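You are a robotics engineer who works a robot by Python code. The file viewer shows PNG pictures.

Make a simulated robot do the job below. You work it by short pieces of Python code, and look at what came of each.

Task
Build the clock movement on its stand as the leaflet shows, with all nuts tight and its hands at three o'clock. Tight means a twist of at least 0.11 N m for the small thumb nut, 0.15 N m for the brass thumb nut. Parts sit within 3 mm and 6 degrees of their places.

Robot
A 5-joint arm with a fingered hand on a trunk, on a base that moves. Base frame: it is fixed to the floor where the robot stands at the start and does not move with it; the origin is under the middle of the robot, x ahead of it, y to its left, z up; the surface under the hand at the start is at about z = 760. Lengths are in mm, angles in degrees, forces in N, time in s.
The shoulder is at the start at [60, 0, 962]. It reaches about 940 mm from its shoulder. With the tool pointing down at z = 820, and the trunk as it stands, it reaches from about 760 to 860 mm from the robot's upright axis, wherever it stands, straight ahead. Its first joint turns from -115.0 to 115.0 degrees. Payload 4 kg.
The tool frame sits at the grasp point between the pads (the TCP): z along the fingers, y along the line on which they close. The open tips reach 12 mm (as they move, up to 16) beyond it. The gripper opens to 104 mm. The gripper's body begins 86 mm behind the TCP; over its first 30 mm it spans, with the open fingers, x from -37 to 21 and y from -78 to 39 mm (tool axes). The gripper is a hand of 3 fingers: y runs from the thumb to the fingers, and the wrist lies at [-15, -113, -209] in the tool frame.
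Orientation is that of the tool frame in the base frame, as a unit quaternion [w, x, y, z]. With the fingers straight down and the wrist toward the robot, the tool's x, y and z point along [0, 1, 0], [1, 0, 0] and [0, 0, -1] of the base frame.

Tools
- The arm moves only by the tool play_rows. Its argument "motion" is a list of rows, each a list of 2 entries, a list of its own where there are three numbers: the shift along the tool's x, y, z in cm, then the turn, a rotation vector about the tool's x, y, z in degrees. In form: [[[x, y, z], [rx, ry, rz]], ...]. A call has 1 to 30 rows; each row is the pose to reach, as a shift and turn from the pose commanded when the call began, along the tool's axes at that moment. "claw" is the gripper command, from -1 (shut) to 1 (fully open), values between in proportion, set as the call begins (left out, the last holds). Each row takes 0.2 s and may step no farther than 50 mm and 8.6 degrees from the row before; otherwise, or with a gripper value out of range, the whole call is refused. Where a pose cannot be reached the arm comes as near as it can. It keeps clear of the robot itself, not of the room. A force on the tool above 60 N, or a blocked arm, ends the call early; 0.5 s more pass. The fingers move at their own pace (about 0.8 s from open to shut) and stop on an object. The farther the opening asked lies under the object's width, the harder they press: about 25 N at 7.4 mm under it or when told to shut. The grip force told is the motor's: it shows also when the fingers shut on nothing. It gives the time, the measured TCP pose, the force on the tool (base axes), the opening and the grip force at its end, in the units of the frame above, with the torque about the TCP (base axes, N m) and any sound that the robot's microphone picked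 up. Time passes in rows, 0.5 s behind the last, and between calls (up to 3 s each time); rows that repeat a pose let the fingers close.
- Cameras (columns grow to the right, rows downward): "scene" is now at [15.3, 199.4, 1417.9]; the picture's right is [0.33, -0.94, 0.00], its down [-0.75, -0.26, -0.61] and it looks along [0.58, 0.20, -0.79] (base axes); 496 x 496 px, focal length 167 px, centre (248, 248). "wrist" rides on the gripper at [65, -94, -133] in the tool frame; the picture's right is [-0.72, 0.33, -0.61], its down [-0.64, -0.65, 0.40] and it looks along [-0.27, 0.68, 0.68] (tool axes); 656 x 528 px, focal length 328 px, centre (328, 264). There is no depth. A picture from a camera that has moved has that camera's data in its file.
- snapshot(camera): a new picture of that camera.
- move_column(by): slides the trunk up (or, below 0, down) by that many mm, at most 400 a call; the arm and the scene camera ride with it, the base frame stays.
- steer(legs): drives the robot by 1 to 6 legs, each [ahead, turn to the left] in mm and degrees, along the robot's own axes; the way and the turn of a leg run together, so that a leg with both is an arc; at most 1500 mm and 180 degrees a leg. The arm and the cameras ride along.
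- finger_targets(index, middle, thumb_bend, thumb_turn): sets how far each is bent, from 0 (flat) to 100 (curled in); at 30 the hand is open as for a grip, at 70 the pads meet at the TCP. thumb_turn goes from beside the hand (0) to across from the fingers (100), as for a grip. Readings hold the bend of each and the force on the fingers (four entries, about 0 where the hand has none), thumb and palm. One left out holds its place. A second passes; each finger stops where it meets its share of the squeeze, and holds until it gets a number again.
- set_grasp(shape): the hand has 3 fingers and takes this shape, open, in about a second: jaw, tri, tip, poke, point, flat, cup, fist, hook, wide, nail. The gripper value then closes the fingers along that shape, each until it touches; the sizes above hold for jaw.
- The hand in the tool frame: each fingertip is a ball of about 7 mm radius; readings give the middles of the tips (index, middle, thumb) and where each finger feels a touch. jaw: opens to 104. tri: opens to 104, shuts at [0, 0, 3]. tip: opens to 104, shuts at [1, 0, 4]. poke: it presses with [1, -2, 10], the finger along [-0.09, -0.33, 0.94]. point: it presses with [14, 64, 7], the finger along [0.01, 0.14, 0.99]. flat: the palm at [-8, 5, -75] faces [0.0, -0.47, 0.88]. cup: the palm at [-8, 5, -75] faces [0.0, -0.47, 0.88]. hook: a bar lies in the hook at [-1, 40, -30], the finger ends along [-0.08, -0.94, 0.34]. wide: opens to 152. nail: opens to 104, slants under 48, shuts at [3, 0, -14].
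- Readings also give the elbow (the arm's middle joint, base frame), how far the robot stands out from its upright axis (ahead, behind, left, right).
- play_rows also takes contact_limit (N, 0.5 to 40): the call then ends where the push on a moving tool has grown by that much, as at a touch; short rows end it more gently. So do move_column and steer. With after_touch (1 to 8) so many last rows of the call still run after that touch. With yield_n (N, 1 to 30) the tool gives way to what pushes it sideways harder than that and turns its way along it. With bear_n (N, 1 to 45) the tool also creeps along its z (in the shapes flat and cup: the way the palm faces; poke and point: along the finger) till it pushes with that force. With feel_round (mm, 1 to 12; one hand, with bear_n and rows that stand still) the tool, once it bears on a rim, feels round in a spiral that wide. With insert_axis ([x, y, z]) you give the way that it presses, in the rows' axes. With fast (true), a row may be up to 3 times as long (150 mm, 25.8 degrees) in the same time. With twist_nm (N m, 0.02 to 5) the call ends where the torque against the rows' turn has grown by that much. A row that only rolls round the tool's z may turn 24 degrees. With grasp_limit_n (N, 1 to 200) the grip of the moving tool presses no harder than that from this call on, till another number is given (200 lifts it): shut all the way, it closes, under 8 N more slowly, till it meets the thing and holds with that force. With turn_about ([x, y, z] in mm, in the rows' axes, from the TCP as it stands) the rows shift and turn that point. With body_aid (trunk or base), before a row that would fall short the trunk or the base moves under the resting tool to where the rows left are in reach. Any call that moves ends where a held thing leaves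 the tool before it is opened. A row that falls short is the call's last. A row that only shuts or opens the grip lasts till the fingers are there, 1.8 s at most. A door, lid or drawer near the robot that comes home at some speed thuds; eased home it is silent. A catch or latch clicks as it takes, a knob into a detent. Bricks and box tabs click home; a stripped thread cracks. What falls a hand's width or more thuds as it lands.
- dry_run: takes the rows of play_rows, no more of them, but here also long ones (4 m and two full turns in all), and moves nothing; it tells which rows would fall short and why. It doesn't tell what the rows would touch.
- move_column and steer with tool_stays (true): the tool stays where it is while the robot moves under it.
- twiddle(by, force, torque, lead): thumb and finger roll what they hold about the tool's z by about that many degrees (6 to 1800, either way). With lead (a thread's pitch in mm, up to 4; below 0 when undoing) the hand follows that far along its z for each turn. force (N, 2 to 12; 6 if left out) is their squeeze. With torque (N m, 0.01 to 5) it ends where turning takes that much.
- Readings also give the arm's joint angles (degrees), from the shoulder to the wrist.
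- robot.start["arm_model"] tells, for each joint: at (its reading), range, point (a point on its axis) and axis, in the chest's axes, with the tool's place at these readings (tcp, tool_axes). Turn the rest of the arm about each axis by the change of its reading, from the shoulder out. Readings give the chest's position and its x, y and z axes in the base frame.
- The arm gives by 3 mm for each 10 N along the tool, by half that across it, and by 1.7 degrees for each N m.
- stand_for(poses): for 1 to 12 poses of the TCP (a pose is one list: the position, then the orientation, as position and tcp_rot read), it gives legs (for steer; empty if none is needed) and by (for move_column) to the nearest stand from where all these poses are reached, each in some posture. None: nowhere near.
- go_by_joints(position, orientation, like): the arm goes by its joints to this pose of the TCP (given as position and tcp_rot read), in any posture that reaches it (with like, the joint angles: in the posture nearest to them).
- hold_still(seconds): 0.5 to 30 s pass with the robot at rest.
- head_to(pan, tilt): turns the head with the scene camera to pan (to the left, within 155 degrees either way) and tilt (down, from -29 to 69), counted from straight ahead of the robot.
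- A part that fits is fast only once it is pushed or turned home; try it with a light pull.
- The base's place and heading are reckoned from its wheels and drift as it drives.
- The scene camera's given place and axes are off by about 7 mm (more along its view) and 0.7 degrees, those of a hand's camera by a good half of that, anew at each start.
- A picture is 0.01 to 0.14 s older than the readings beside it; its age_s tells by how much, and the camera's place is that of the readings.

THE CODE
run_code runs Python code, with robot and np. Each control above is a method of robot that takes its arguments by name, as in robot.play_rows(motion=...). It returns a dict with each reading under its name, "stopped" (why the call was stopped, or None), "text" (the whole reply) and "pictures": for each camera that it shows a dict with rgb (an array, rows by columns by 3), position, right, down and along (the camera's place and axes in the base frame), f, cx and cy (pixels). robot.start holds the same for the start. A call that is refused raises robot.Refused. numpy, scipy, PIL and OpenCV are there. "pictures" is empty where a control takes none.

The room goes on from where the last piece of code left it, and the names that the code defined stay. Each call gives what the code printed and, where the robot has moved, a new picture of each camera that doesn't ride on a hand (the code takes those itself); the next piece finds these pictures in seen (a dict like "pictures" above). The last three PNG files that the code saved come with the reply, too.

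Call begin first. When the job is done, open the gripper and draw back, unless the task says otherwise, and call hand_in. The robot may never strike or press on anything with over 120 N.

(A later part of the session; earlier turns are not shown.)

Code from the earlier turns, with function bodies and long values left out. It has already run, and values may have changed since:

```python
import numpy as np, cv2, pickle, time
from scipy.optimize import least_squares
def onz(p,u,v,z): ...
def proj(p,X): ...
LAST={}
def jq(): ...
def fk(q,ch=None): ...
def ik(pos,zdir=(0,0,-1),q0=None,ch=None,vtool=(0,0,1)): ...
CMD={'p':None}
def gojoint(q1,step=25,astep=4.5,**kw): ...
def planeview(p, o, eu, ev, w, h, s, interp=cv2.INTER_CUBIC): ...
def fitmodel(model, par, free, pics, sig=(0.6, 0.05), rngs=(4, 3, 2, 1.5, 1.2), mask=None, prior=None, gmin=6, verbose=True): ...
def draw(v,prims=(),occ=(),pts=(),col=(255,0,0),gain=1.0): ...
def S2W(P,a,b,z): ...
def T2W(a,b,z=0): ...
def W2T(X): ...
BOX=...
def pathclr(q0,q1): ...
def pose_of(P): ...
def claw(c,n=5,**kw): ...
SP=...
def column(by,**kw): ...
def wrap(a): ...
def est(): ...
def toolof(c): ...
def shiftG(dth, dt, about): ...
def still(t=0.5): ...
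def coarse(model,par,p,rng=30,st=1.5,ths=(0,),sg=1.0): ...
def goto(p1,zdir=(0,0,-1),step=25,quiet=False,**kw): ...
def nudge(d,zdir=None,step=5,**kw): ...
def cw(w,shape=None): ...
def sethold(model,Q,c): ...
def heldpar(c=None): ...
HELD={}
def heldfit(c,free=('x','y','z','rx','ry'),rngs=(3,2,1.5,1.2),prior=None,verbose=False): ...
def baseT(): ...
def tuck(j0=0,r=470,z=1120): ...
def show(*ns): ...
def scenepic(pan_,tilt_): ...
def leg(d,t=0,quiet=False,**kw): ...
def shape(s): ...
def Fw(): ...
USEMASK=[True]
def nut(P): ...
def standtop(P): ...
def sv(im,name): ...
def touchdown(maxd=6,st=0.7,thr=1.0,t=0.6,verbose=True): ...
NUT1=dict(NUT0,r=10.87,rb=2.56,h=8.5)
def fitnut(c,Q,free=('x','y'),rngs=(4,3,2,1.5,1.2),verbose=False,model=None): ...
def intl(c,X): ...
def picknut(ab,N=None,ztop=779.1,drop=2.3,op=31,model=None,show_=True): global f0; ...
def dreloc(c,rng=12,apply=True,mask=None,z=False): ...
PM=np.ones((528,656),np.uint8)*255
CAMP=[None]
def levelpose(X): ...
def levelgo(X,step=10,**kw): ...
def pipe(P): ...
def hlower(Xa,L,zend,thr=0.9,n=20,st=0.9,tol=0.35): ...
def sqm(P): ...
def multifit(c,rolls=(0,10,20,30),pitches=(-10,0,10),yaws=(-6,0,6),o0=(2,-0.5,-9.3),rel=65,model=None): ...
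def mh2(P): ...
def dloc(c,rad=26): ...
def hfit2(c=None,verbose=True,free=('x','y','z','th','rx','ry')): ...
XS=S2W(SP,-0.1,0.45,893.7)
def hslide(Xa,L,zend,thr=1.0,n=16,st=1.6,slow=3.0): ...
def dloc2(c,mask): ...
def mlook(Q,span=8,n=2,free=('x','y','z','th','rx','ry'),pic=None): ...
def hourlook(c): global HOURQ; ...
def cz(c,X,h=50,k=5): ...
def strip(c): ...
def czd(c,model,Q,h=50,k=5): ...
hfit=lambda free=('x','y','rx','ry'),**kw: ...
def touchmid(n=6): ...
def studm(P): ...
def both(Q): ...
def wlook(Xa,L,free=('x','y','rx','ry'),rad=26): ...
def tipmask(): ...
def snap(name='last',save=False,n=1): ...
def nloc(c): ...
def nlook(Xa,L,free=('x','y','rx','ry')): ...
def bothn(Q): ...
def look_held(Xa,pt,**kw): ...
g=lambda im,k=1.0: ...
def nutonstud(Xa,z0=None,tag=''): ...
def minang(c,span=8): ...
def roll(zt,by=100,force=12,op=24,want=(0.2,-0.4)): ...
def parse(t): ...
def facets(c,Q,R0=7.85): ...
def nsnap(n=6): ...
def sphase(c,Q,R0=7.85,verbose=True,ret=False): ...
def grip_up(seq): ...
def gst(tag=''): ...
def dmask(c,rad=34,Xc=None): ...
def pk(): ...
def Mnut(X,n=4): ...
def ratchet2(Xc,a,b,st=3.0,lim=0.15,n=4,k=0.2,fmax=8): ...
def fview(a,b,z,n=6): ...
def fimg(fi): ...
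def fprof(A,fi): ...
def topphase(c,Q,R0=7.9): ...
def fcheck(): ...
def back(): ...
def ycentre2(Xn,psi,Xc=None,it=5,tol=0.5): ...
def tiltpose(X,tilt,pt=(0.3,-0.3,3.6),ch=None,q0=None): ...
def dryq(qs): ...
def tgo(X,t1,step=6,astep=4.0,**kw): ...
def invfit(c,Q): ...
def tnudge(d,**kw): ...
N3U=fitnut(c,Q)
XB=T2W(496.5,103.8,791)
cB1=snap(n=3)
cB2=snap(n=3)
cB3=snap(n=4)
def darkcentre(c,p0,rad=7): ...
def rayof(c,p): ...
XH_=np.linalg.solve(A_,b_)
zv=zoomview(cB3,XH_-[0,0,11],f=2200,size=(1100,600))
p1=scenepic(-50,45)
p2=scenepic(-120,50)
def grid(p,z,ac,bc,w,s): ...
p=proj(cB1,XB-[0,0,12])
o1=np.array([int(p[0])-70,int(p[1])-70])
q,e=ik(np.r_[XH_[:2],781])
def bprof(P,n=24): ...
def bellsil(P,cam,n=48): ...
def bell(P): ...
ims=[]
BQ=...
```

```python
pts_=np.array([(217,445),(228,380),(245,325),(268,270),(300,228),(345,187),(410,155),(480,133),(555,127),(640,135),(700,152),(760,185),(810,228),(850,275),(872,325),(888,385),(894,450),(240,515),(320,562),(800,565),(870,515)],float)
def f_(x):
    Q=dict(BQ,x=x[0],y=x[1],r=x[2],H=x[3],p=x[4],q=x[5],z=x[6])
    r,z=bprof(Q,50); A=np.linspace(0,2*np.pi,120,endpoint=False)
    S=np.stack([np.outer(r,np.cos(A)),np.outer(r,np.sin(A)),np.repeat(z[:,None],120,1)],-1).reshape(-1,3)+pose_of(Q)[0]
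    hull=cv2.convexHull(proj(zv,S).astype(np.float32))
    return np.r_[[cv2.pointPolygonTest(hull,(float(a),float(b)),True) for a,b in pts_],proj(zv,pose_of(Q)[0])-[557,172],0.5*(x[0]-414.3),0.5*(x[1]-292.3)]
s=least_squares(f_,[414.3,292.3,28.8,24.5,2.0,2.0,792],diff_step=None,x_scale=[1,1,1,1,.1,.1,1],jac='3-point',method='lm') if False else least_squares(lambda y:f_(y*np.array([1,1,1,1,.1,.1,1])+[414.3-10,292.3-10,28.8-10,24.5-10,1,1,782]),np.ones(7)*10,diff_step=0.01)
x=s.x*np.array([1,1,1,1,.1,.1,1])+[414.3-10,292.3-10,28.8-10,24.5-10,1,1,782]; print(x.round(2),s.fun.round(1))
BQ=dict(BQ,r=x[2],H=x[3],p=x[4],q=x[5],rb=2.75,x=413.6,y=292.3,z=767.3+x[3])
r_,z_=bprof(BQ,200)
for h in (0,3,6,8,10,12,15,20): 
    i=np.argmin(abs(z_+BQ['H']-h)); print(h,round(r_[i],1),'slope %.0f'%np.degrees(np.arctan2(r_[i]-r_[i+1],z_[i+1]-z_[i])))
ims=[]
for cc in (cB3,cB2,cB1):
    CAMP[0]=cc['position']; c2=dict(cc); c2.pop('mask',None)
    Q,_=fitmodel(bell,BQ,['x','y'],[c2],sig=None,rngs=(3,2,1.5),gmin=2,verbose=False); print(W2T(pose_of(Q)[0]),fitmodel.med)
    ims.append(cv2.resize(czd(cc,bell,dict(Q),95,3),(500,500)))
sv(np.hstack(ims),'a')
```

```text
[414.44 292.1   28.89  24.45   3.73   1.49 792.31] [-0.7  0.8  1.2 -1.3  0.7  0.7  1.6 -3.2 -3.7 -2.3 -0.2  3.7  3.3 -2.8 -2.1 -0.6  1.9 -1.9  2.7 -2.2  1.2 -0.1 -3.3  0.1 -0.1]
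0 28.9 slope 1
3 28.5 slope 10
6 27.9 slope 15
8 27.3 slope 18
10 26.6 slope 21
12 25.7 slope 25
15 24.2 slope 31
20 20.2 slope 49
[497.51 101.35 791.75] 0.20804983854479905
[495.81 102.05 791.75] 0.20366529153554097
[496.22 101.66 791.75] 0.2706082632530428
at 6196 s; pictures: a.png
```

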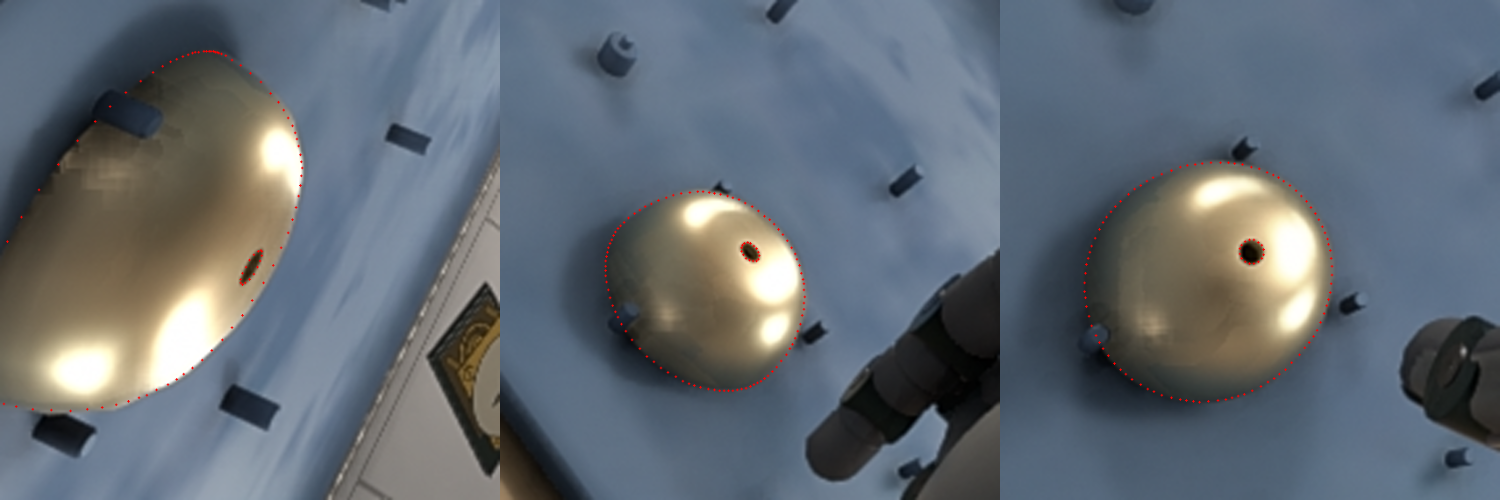

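```python
BQ.update(x=413.7,y=292.3)
claw(cw(66),5,grasp_limit_n=5)
def bfit(c,Q,free=('x','y'),rngs=(4,3,2,1.5),prior=None,verbose=False):
    CAMP[0]=c['position']
    Q,_=fitmodel(bell,Q,list(free),[c],sig=None,rngs=rngs,gmin=2,verbose=verbose,prior=prior); return Q
Xb=pose_of(BQ)[0]
r=goto(np.r_[Xb[:2],900],step=20,quiet=True); r=goto(np.r_[Xb[:2],815],step=12,quiet=True,contact_limit=3); print(r['stopped'])
Q=BQ
for i in range(3):
    still(0.7); c=snap(n=2); Q=bfit(c,Q); o=intl(c,pose_of(Q)[0]); print(o.round(2),'med %.2f'%fitmodel.med,len(fitmodel.data[0][1]))
    if i<2: nudge(toolof(c)[1]@np.r_[0.8*(o[:2]-[0.3,-0.6]),0]+[0,0,-8],step=3,contact_limit=2)
im=draw(c,*bell(Q)); im[c['mask']==0]//=2; sv(im,'a'); print(LAST['fingertips'])
```

```text
None
[-0.52 -0.76 23.24] med 0.28 88
[ 0.09 -0.39 14.53] med 0.25 88
[0.74 0.   6.91] med 0.23 88
[[-0.6, 40.0, 4.2], [-8.6, -3.8, -47.0], [0.4, -41.5, 3.0]]
at 6207 s; pictures: scene, a.png
```

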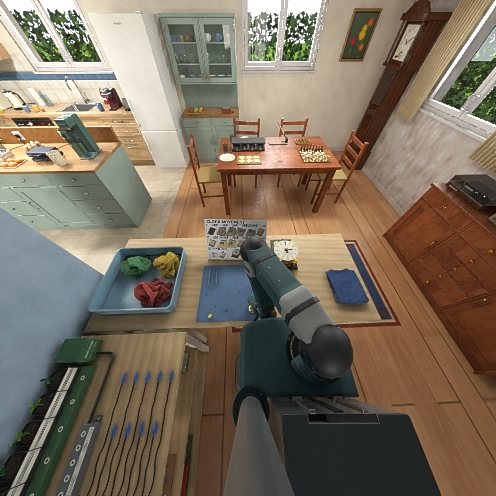

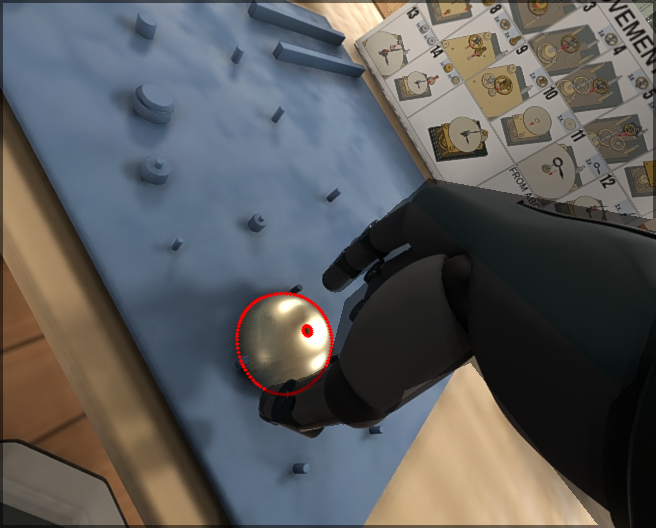

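```python
f0=Fw().copy()
r=nudge([0,0,-13],step=2.5,contact_limit=1.8); print(r['stopped'],LAST.get('touch')); still(0.7)
ok=touchdown(8,0.8,0.9,verbose=False); print(ok,est()[0][2],(Fw()-f0).round(1),LAST.get('touch'))
c=snap(n=2); Q=bfit(c,Q); o=intl(c,pose_of(Q)[0]); print(o.round(2),'med %.2f'%fitmodel.med)
c1=c
if ok and est()[0][2]<783.5:
    nudge(toolof(c)[1]@np.r_[0.6*(o[:2]-[0.3,-0.6]),0]+[0,0,0.4],step=2); still(0.5)
    claw(-1,10,grasp_limit_n=6); still(0.5); gst('closed')
    c=snap(n=2); Q=bfit(c,Q); sethold(bell,Q,c); print(HELD['o'].round(2))
    nudge([0,0,4],step=1.5)
    for i in range(3): still(1.5); gst('up')
    c=snap(n=2); Q=bfit(c,heldpar(c),free=('x','y','z')); print(intl(c,pose_of(Q)[0]).round(2),Q['z'],fitmodel.med)
sv(np.hstack([cz(c1,toolof(c1)[0],90,3),cz(c,toolof(c)[0],90,3)]),'a')
```

```text
None None
True 780.3408793407582 [-0.2 -0.2  2.6] [[3.4, 44.1, 11.2], None, [4.0, -45.8, 11.0]]
[  0.24  -1.07 -11.19] med 0.18
closed w 47.2 g 6.0 F [0.4 0.1 3.7] ff 6.6 0.0 5.6 tips [[0.4, 29.9, 3.7], [-8.9, -2.9, -56.9], [-0.1, -31.8, 3.4]] touch [[1.9, 27.6, 6.8], None, [1.5, -29.6, 5.4]] 
[  0.68  -0.71 -10.67]
up w 47.1 g 6.0 F [ 0.4  0.1 -0.8] ff 4.6 0.0 4.3 tips [[0.4, 29.9, 3.7], [-8.7, -2.2, -58.8], [-0.1, -31.8, 3.4]] touch [[1.3, 23.5, 5.6], None, [0.3, -27.0, 4.1]] 
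up w 47.1 g 6.0 F [ 0.  -0.1 -1. ] ff 4.5 0.1 4.3 tips [[0.4, 29.9, 3.7], [-8.7, -2.2, -58.8], [-0.1, -31.8, 3.4]] touch [[1.6, 23.5, 4.5], None, [0.4, -26.9, 3.7]] 
up w 47.1 g 6.5 F [ 0.1 -0.1 -0.8] ff 4.5 0.0 4.3 tips [[0.4, 29.9, 3.7], [-8.7, -2.2, -58.8], [-0.1, -31.8, 3.4]] touch [[0.6, 23.7, 4.7], None, [-0.1, -27.0, 3.6]] 
[  0.77  -0.74 -10.24] 793.740123357275 0.20332688499065338
at 6227 s; pictures: scene, a.png
```

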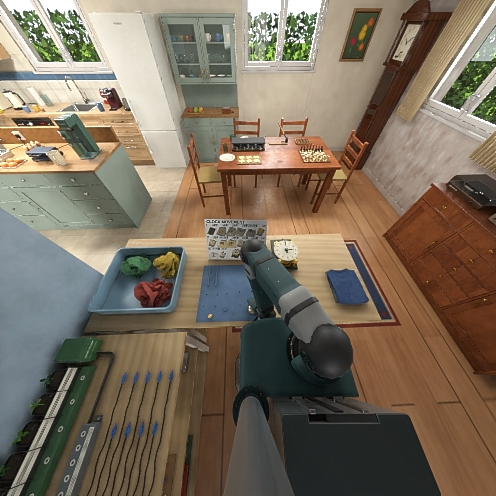

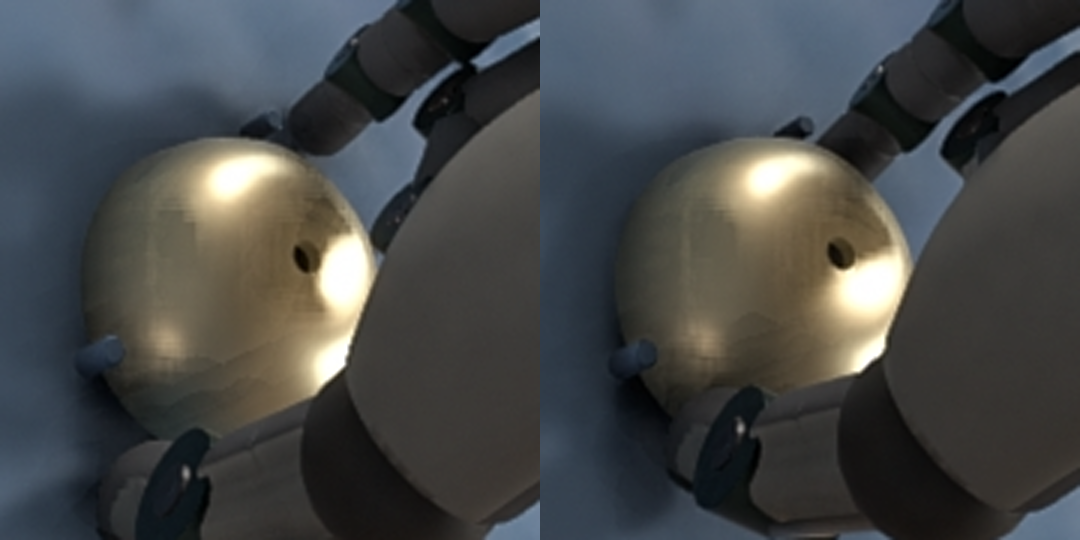

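```python
HELD['on']=True
def bheld(c=None,free=('x','y','z','rx','ry'),verbose=True):
    c=c or snap(n=2); Q=bfit(c,heldpar(c),free=free,rngs=(3,2,1.5,1.2),prior=dict(x=2,y=2,z=1,rx=4,ry=4)); sethold(bell,Q,c)
    if verbose: print('  held',HELD['o'].round(2),'N',np.degrees(HELD['R'][:2,2]).round(1),'med %.2f'%fitmodel.med,len(fitmodel.data[0][1]),'w',LAST['grip_width'],Fw().round(1))
    return c,Q
nudge([0,0,3],step=1.5); still(0.8)
c,Q=bheld()
for i in range(2):
    still(12); c,Q=bheld(); gst()
sv(czd(c,bell,Q,90,4),'a')
```

```text
held [  1.46  -1.56 -11.3 ] N [ 2.  -1.3] med 0.12 60 w 47.1 [ 0.4 -0.2 -1. ]
  held [  1.76  -1.79 -10.98] N [ 2.5 -2.1] med 0.13 58 w 45.4 [ 0.1 -0.1 -0.8]
 w 45.4 g 5.8 F [ 0.1 -0.1 -0.8] ff 5.0 0.1 4.9 tips [[0.4, 29.9, 3.7], [-8.7, -2.2, -58.8], [0.3, -31.4, 2.8]] touch [[-0.3, 24.6, 4.9], None, [0.5, -25.6, 4.6]] 
  held [  1.56  -1.53 -11.01] N [ 2.5 -1.7] med 0.11 57 w 45.9 [ 0.   0.1 -0.9]
 w 45.9 g 5.6 F [ 0.   0.1 -0.9] ff 5.0 0.0 5.1 tips [[0.4, 29.9, 3.7], [-8.7, -2.2, -58.8], [-0.2, -32.5, 3.1]] touch [[1.4, 25.3, 5.5], None, [0.2, -26.2, 5.1]]
at 6252 s; pictures: scene, a.png
```

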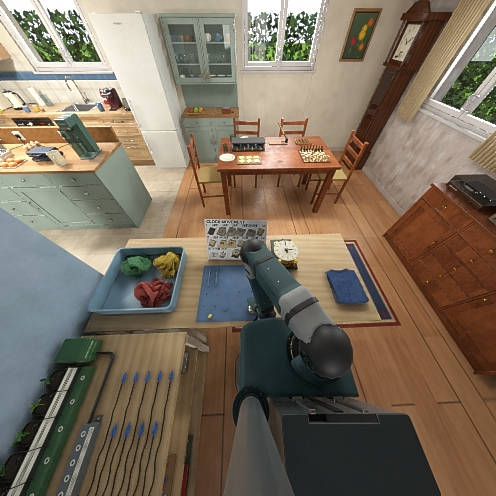

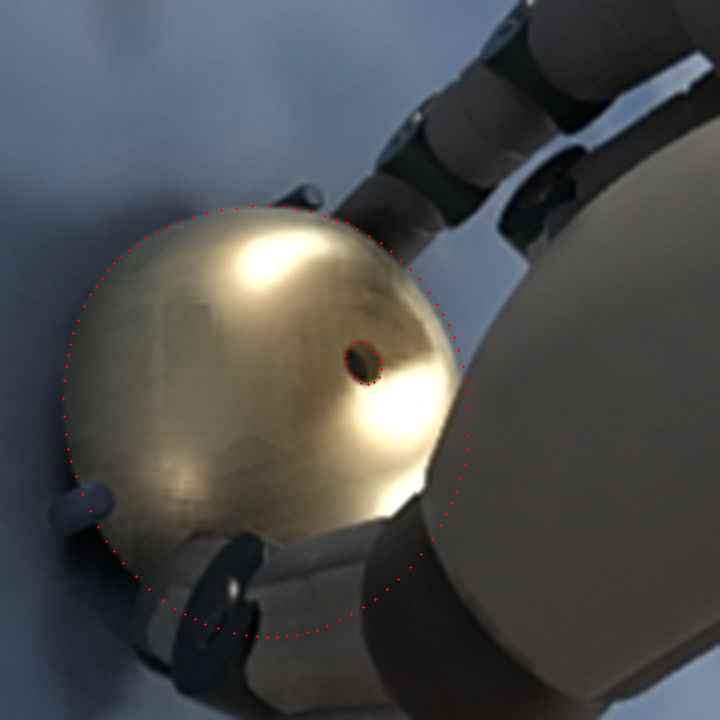

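```python
nudge([0,0,20],step=3); still(0.5); c,Q=bheld()
zc=est()[0][2]; print(zc)
r=goto(T2W(620,-140,zc),step=10,quiet=True,contact_limit=None) if False else goto(T2W(620,-140,zc),step=10,quiet=True); print(r['stopped']); still(0.5); c,Q=bheld()
r=column(-110,tool_stays=True); print(W2T(est()[0]),jq()); still(0.5); c,Q=bheld()
r=goto(T2W(690,-300,zc),step=10,quiet=True); print(r['stopped'])
r=goto(T2W(800,-345,zc),step=10,quiet=True); print(r['stopped'])
r=goto(T2W(870,-395,zc-8),step=10,quiet=True); print(r['stopped'],jq()); still(0.6); c,Q=bheld()
sv(c['rgb'],'a')
```

```text
held [  1.25  -0.97 -10.22] N [ 1.9 -0.6] med 0.13 60 w 45.9 [ 0.3 -0.  -1.1]
807.0858696646383
None
  held [  1.38  -0.91 -10.19] N [ 2.1 -0.9] med 0.12 58 w 45.9 [ 0.2 -0.2 -1. ]
chest [258.4, 171.4, 1249.4] None
[ 618.55 -140.2   806.33] [ 14.8  63.1 129.4 -49.4   0.1]
  held [  1.41  -0.95 -10.09] N [ 2.2 -1. ] med 0.12 59 w 45.9 [ 0.2  0.  -1. ]
None
None
None [28.9 84.5 53.   5.2  0.3]
  held [ 1.62 -0.88 -9.57] N [ 2.4 -1. ] med 0.09 58 w 45.7 [-0.2  0.  -0.4]
at 6273 s; pictures: scene, a.png
```

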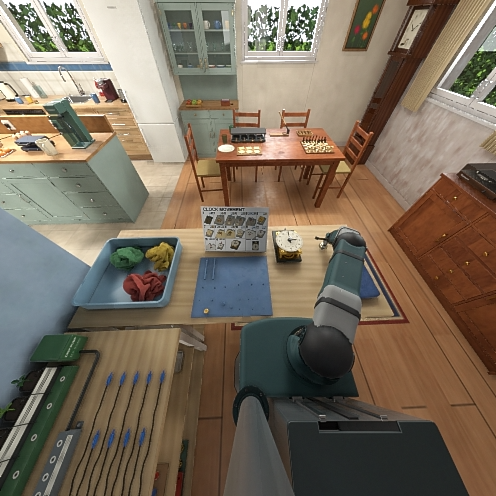

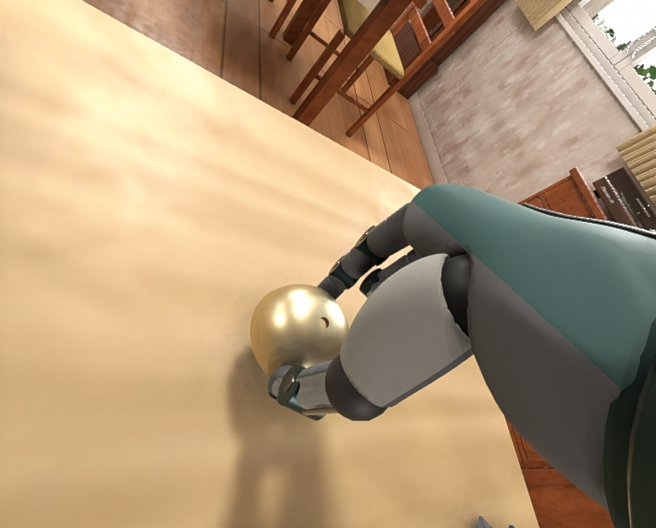

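```python
still(0.8); f0=Fw().copy()
r=nudge([0,0,779-est()[0][2]],step=3,contact_limit=1.5); print(r['stopped']); still(0.5)
ok=touchdown(8,0.8,0.8,verbose=False); print(ok,est()[0][2],(Fw()-f0).round(1))
claw(cw(68),6); HELD['on']=False
r=nudge([0,0,35],step=5,contact_limit=3); print(r['stopped']); still(0.7)
c=snap(n=2); Q=bfit(c,dict(Q,rx=0,ry=0,z=760+BQ['H'],x=est()[0][0],y=est()[0][1])); BS=dict(Q); print(W2T(pose_of(Q)[0]),fitmodel.med)
sv(czd(c,bell,Q,90,4),'a')
# fetch the brass nut
goto(np.r_[est()[0][:2],900],step=20,quiet=True)
claw(cw(31),4,grasp_limit_n=5)
for ab in ((690,-300),(600,-100),(540,200),(460,350)):
    r=goto(T2W(ab[0],ab[1],885),step=30,quiet=True); print(r['stopped'],jq())
```

```text
None
True 773.582935084948 [ 0.8 -0.5  2.3]
None
[ 870.22 -393.98  784.45] 0.18929178051025047
None [ 30.1  51.5 115.7 -24.8  -0.1]
None [  9.8  48.3 141.8 -47.3   0. ]
None [-37.9  47.3 138.6 -43.3  -0.2]
None [-59.6  49.  126.8 -32.8  -0.5]
at 6302 s; pictures: scene, a.png
```

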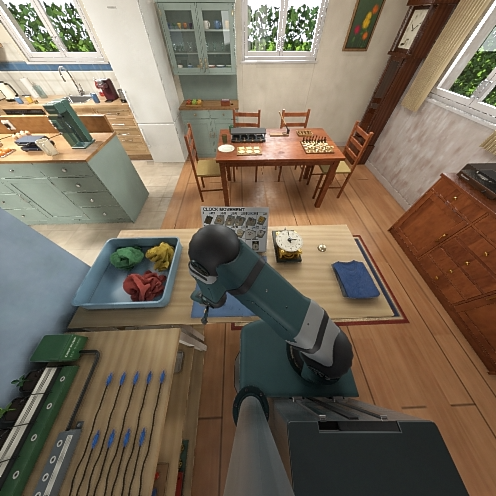

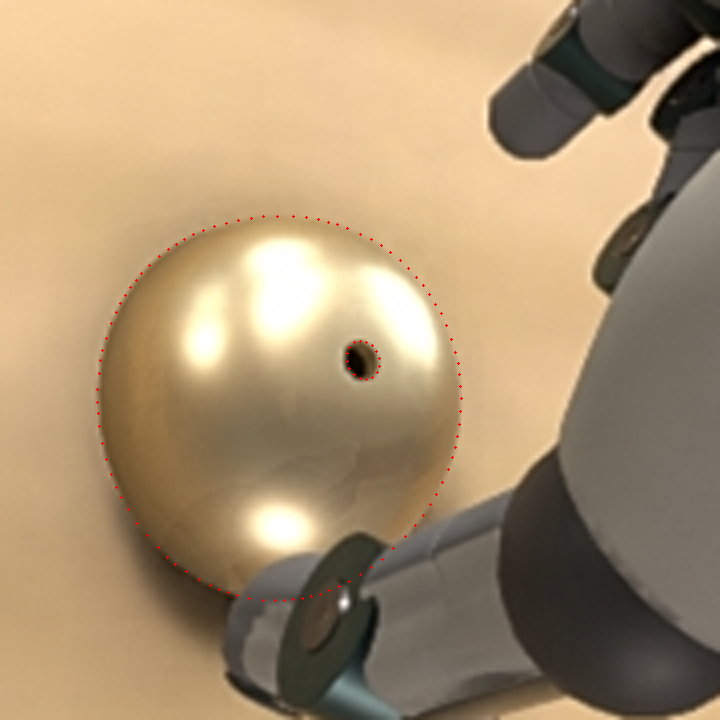

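```python
ab=W2T(pose_of(N3U)[0])[:2]
Q,c=picknut(ab,N=dict(NUT1),ztop=779.1,drop=2.3,op=31)
HELD['on']=True
sv(np.hstack([cz(c,pose_of(Q)[0],40,7),czd(c,nut,Q,40,7)]),'a')
```

```text
in tool [ 1.55 -5.5  40.34] n 57 med 0.23
  in tool [ 0.38  0.63 12.08] n 57 med 0.27
  in tool [ 0.85  0.56 13.93] n 56 med 0.32
touch True 781.2176056073663 [ 0.19 -0.19  2.97] [None, None, [3.7, -27.4, 11.8]]
  in tool [-0.44  0.72  2.43] [-0.3  0.3  1.1]
  in tool [0.87 0.16 2.42] [-0.5  0.4  0.5]
['ft_force: [0.7, -0.6, 0.5]', 'mean force: [0.31, -0.29, 0.76]', 'moment: [-0.04, -0.01, 0.04]', 'grip_width: 16.8', 'grip_force: 3.1', 'shape: tip', 'bend: [64.0, 97.0, 64.0, 100.0]', 'finger forces: [2.4, 0.1, 0.0, 0.1, 3.5, 0.1]', 'fingertips: [[1.3, 15.0, 3.9], [-8.0, -4.3, -54.3], [0.4, -17.4, 3.0]]', 'touch: [[1.7, 10.2, 3.7], -, [2.1, -13.4, 5.3]]']
touch mid [ 1.7  -0.58  3.57] 16.8
n 48 med 0.18 x=276.96(0.07) y=506.24(0.09) rx=1.60(1.17) ry=-2.21(0.85)
[ 1.61 -0.3   2.7 ] [ 0.03 -0.03 -1.  ]
at 6324 s; pictures: scene, a.png
```

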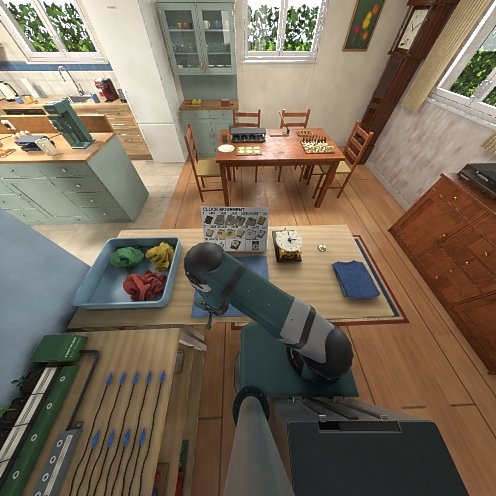

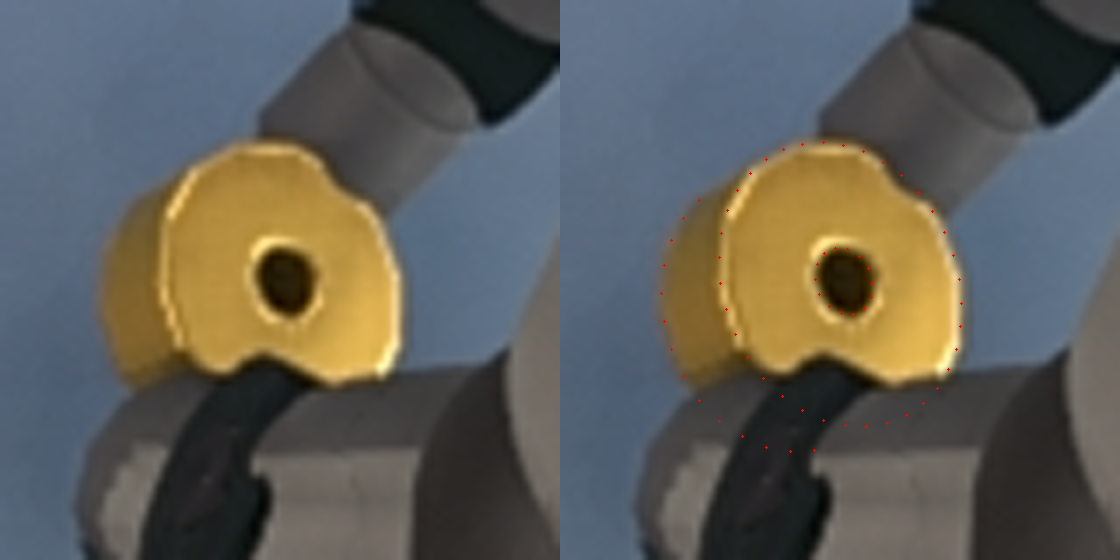

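```python
zc=818
goto(np.r_[est()[0][:2],zc],step=6,quiet=True)
for ab in ((540,200),(600,-100),(690,-290),(808,-322)):
    r=goto(T2W(ab[0],ab[1],zc),step=15,quiet=True); print(r['stopped'],LAST['grip_width'],LAST['finger forces'][0])
r=goto(T2W(808,-322,780),step=5,quiet=True,contact_limit=2); still(0.8); f0=Fw().copy()
c=snap(n=2); Q=heldfit(c,('x','y','rx','ry')); print(HELD['o'].round(2),HELD['R'][:,2].round(2))
ok=touchdown(9,0.8,0.8,verbose=False); print(ok,est()[0][2],(Fw()-f0).round(1))
claw(cw(32),6); HELD['on']=False
r=nudge([0,0,35],step=5,contact_limit=3); print(r['stopped']); still(0.7)
c=snap(n=2); Q=coarse(nut,dict(NUT1,x=est()[0][0],y=est()[0][1],z=771.7),c,5,ths=(0,)); N3S=fitnut(c,Q); print(W2T(pose_of(N3S)[0]),fitmodel.med)
sv(draw(c,nut(N3S)[0]),'a')
```

```text
None 16.8 2.4
None 16.7 2.4
None 16.7 2.3
None 16.7 2.3
[ 1.88 -0.08  2.7 ] [ 0.02 -0.02 -1.  ]
True 772.8991787370662 [ 0.8 -0.6  2.7]
None
[ 807.23 -318.1   771.7 ] 0.18154878427120805
at 6357 s; pictures: scene, a.png
```

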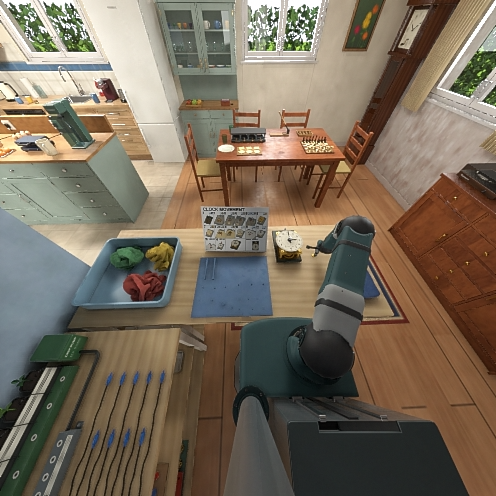

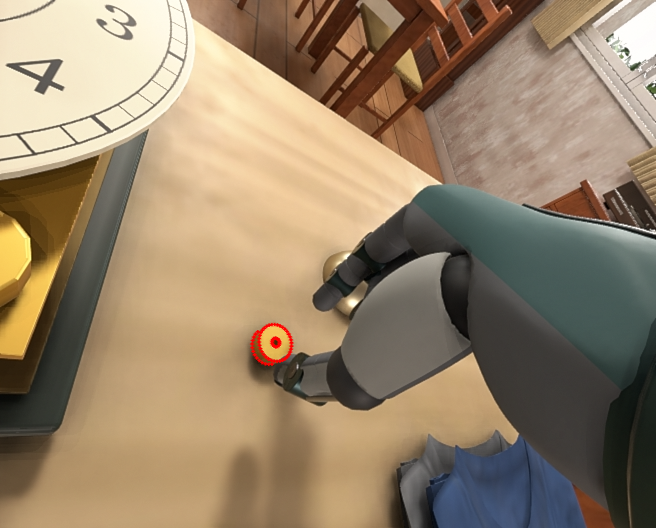

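```python
goto(np.r_[est()[0][:2],960],step=20,quiet=True)
tuck(0,430,1120); print(LAST['stands out'],jq())
r=leg(-265)
r=leg(0,wrap(-90-baseT()[2]))
p1=scenepic(0,55)
sv(np.hstack([cv2.resize(p1['rgb'],(720,720)),grid(p1,0,100,-1100,2400,0.3)]),'a')
```

```text
[536.0, 286.0, 326.0, 326.0] [  0.    4.8 137.2   0.7   0.5]
leg -265 0 -> [-88.  -39.8  -0.9] moved 265.3 0.3 dt 2.2 None
leg 0 -89.1 -> [-87.  -39.9 -89. ] moved 1.0 -88.1 dt 4.0 None
at 6372 s; pictures: scene, a.png
```

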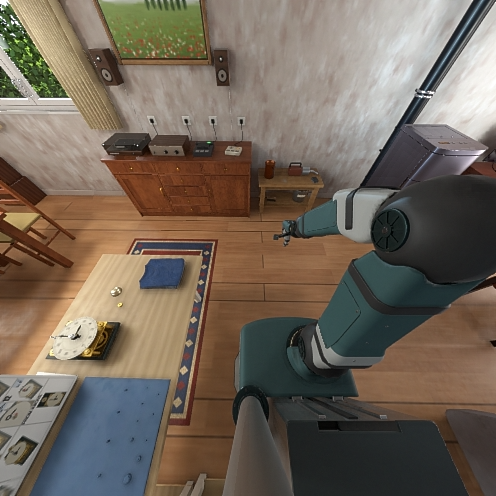

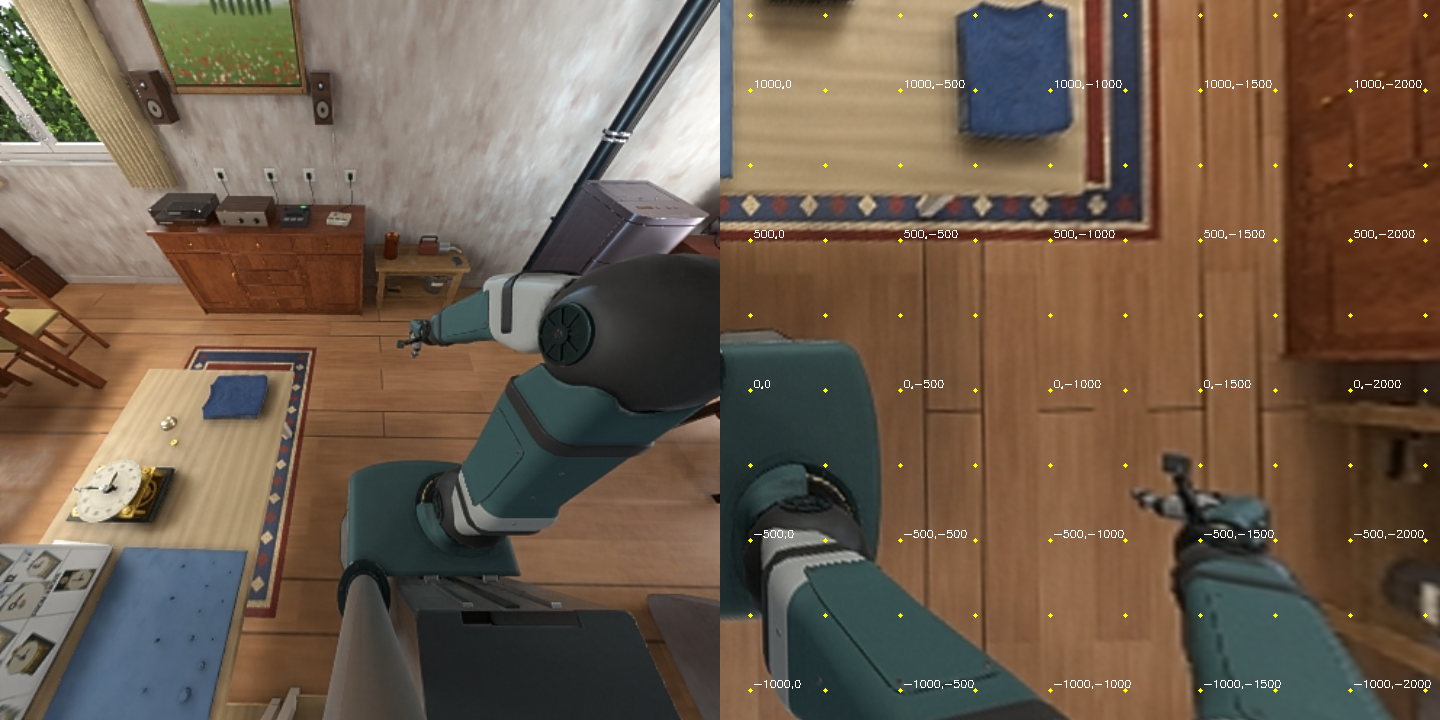

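```python
r=leg(1040)
r=leg(0,wrap(0-baseT()[2]))
p1=scenepic(25,50)
sv(np.hstack([cv2.resize(p1['rgb'],(720,720)),grid(p1,0,600,-900,2000,0.36)]),'a')
```

```text
leg 1040 0 -> [  -63.2 -1041.6   -89. ] moved 1002.0 -0.1 dt 5.3 None
leg 0 89.0 -> [  -63.3 -1038.8    -1.6] moved 2.7 87.4 dt 4.1 None
at 6383 s; pictures: scene, a.png
```

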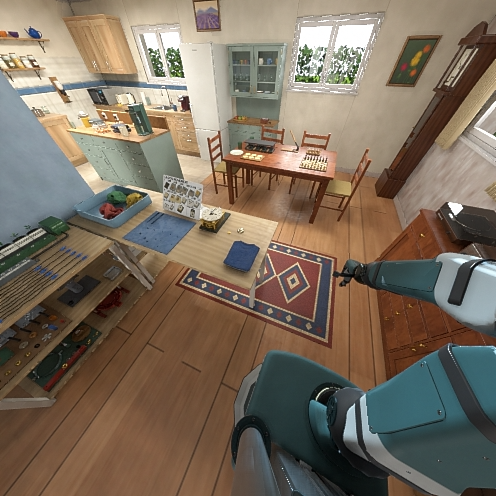

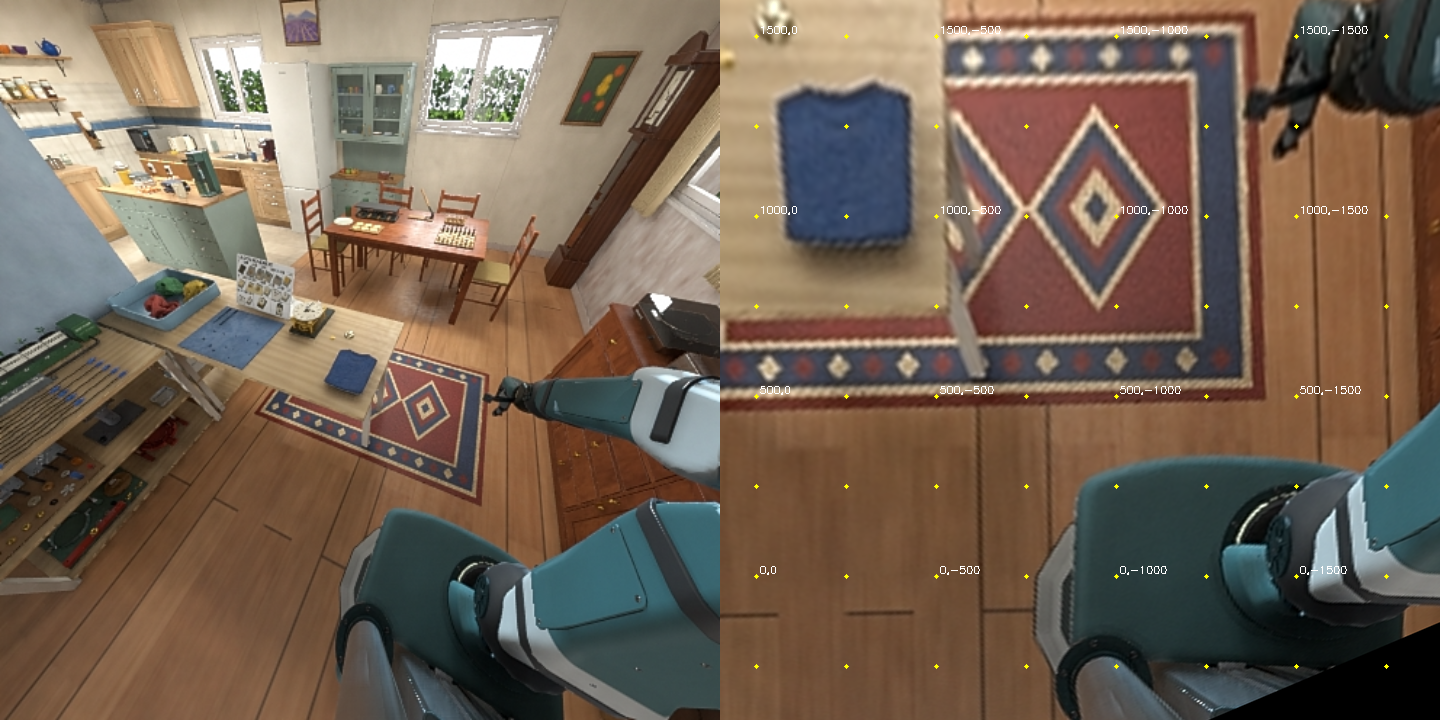

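```python
r=leg(870)
p1=scenepic(85,62)
r=leg(0,wrap(80-baseT()[2]))
p2=scenepic(0,55)
sv(np.hstack([grid(p1,0,800,-800,1400,0.5),grid(p2,760,800,-400,1400,0.5)]),'a'); sv(np.hstack([p1['rgb'],p2['rgb']]),'b')
```

```text
leg 870 0 -> [  817.1 -1082.1    -3.1] moved 881.4 -1.3 dt 4.9 None
leg 0 83.1 -> [  813.3 -1079.7    80.6] moved 4.5 83.6 dt 3.8 None
at 6397 s; pictures: scene, a.png, b.png
```

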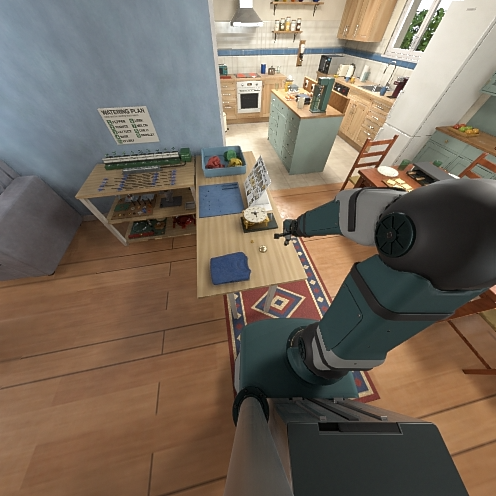

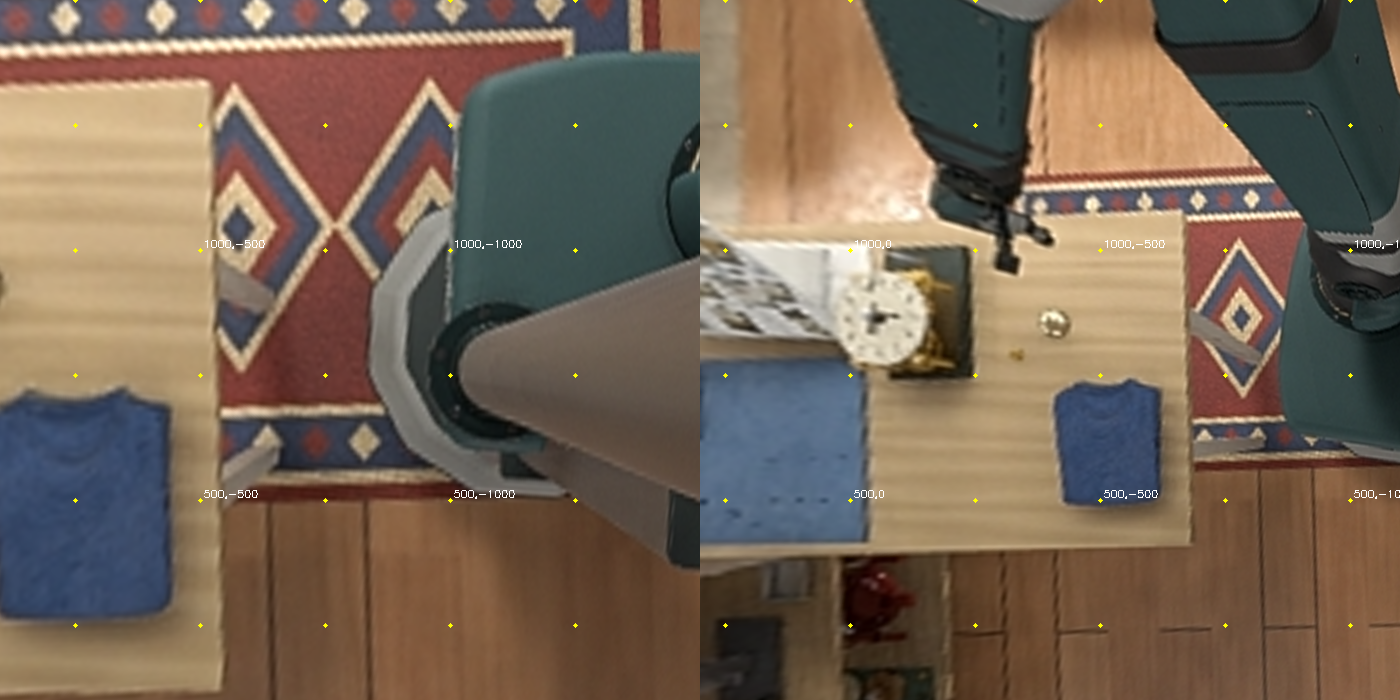

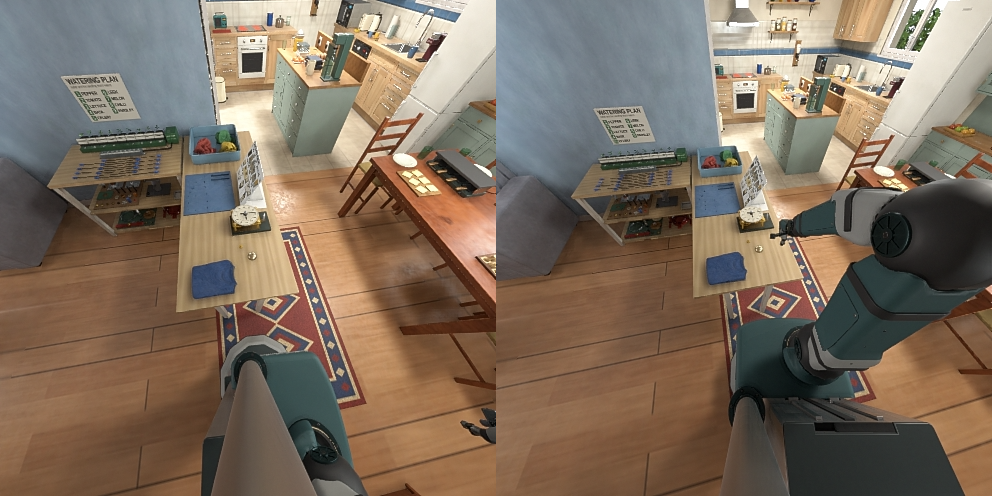

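```python
shiftG(-1.0,T2W(-12,36,0),T2W(800,-500,0)); print(baseT())
r=leg(0,wrap(0-baseT()[2]))
r=leg(1070-baseT()[0])
r=leg(0,wrap(96-baseT()[2]))
p2=scenepic(20,60)
sv(np.hstack([grid(p2,0,900,-800,1400,0.5),grid(p2,760,800,-400,1400,0.5)]),'a')
```

```text
[  791.19 -1043.88    79.55]
leg 0 -79.6 -> [  792.4 -1048.2     0.8] moved 4.5 -78.8 dt 3.7 None
leg 277.6 0 -> [ 1060.2 -1042.7     1. ] moved 267.8 0.2 dt 2.4 None
leg 0 95.0 -> [ 1061.8 -1045.7    94.4] moved 3.4 93.4 dt 4.3 None
at 6409 s; pictures: scene, a.png
```

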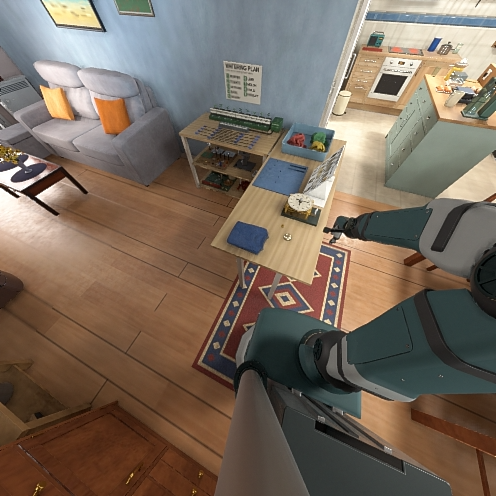

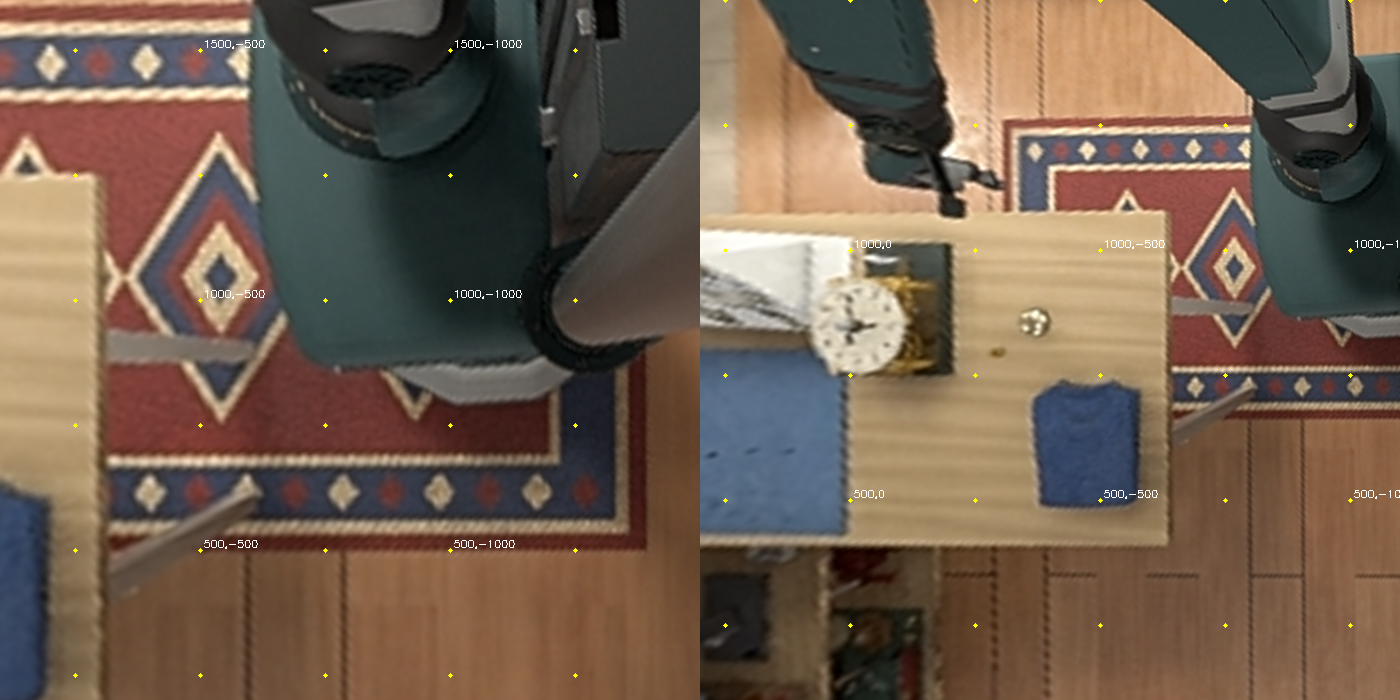

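```python
r=leg(98); scenepic(0,55)
shape('poke'); USEMASK[0]=False; CMD['p']=None
X=S2W(SP,70,-40,1010); q,e=ik(X); print(q,e,pathclr(jq(),q))
r=gojoint(q); print(r['stopped']); still(0.8)
c=snap(n=3); sv(draw(c,pts=[XS,S2W(SP,126.2,0,851.3)]),'a')
```

```text
leg 98 0 -> [1056.1 -944.8   93.8] moved 101.1 -0.4 dt 1.2 None
[-4.33 55.27 74.56 13.18  0.  ] 0.012156937830199421 102.99698928678924
None
at 6418 s; pictures: scene, a.png
```

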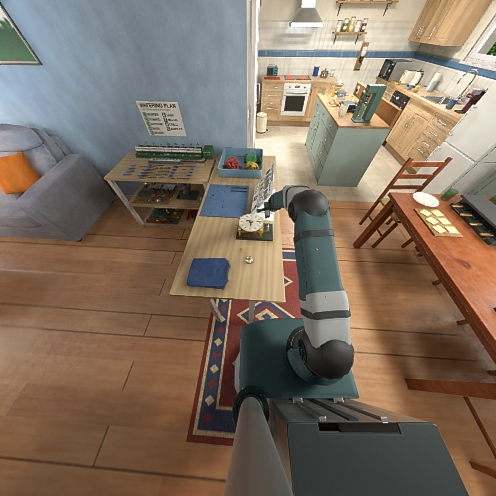

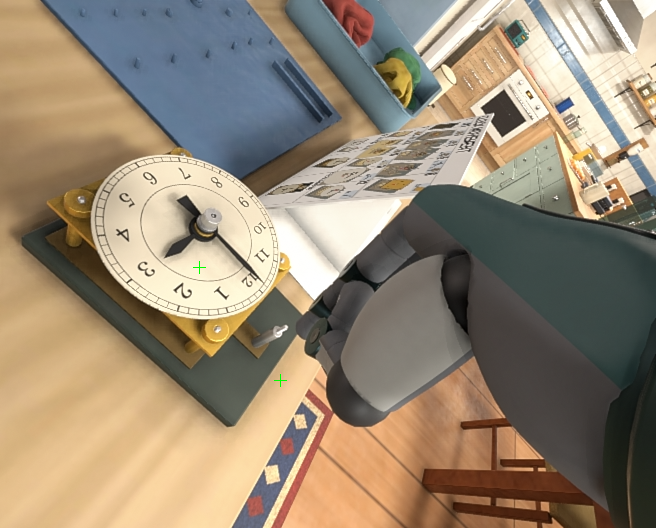

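```python
A1=onz(c,212.5,217,894); B1=onz(c,286,327,851.3); A0=XS; B0=S2W(SP,126.2,0,851.3)
dth=wrap(np.degrees(np.arctan2(*(B0-A0)[1::-1])-np.arctan2(*(B1-A1)[1::-1]))); print(np.linalg.norm((B1-A1)[:2]),dth,W2T(A0-A1))
shiftG(dth,(A0-A1)*[1,1,0],A1*[1,1,0]); CMD['p']=None; still(0.5)
c=snap(n=3); c['mask']=PM; Qd=dreloc(c,rng=8,mask=dmask(c,20)); print(baseT())
r=goto(S2W(SP,95,-20,950),step=12,quiet=True); still(0.8); print(jq())
c=snap(n=4); c['mask']=PM; Qd=dreloc(c,rng=4,mask=dmask(c,24)); print(baseT())
sv(draw(c,*standtop(SP),pts=[XS,B0]),'a')
```

```text
125.9009641485488 -0.76453101562808 [ 27.04 -44.41  -0.3 ]
dial [ 861.2 -143.3  866.3] yaw -1.39 N [0. 0.] n 218 / 218 med 0.14
shift [ 0.5 -1.3  0. ] 1.39
[1092.94 -987.99   94.47]
[-3.9 74.7 45.8 22.4 -0.3]
dial [ 861.4 -144.4  866.3] yaw 0.03 N [0. 0.] n 218 / 224 med 0.25
shift [ 0.3 -0.1  0. ] -0.03
[1092.8  -988.26   94.44]
at 6422 s; pictures: scene, a.png
```

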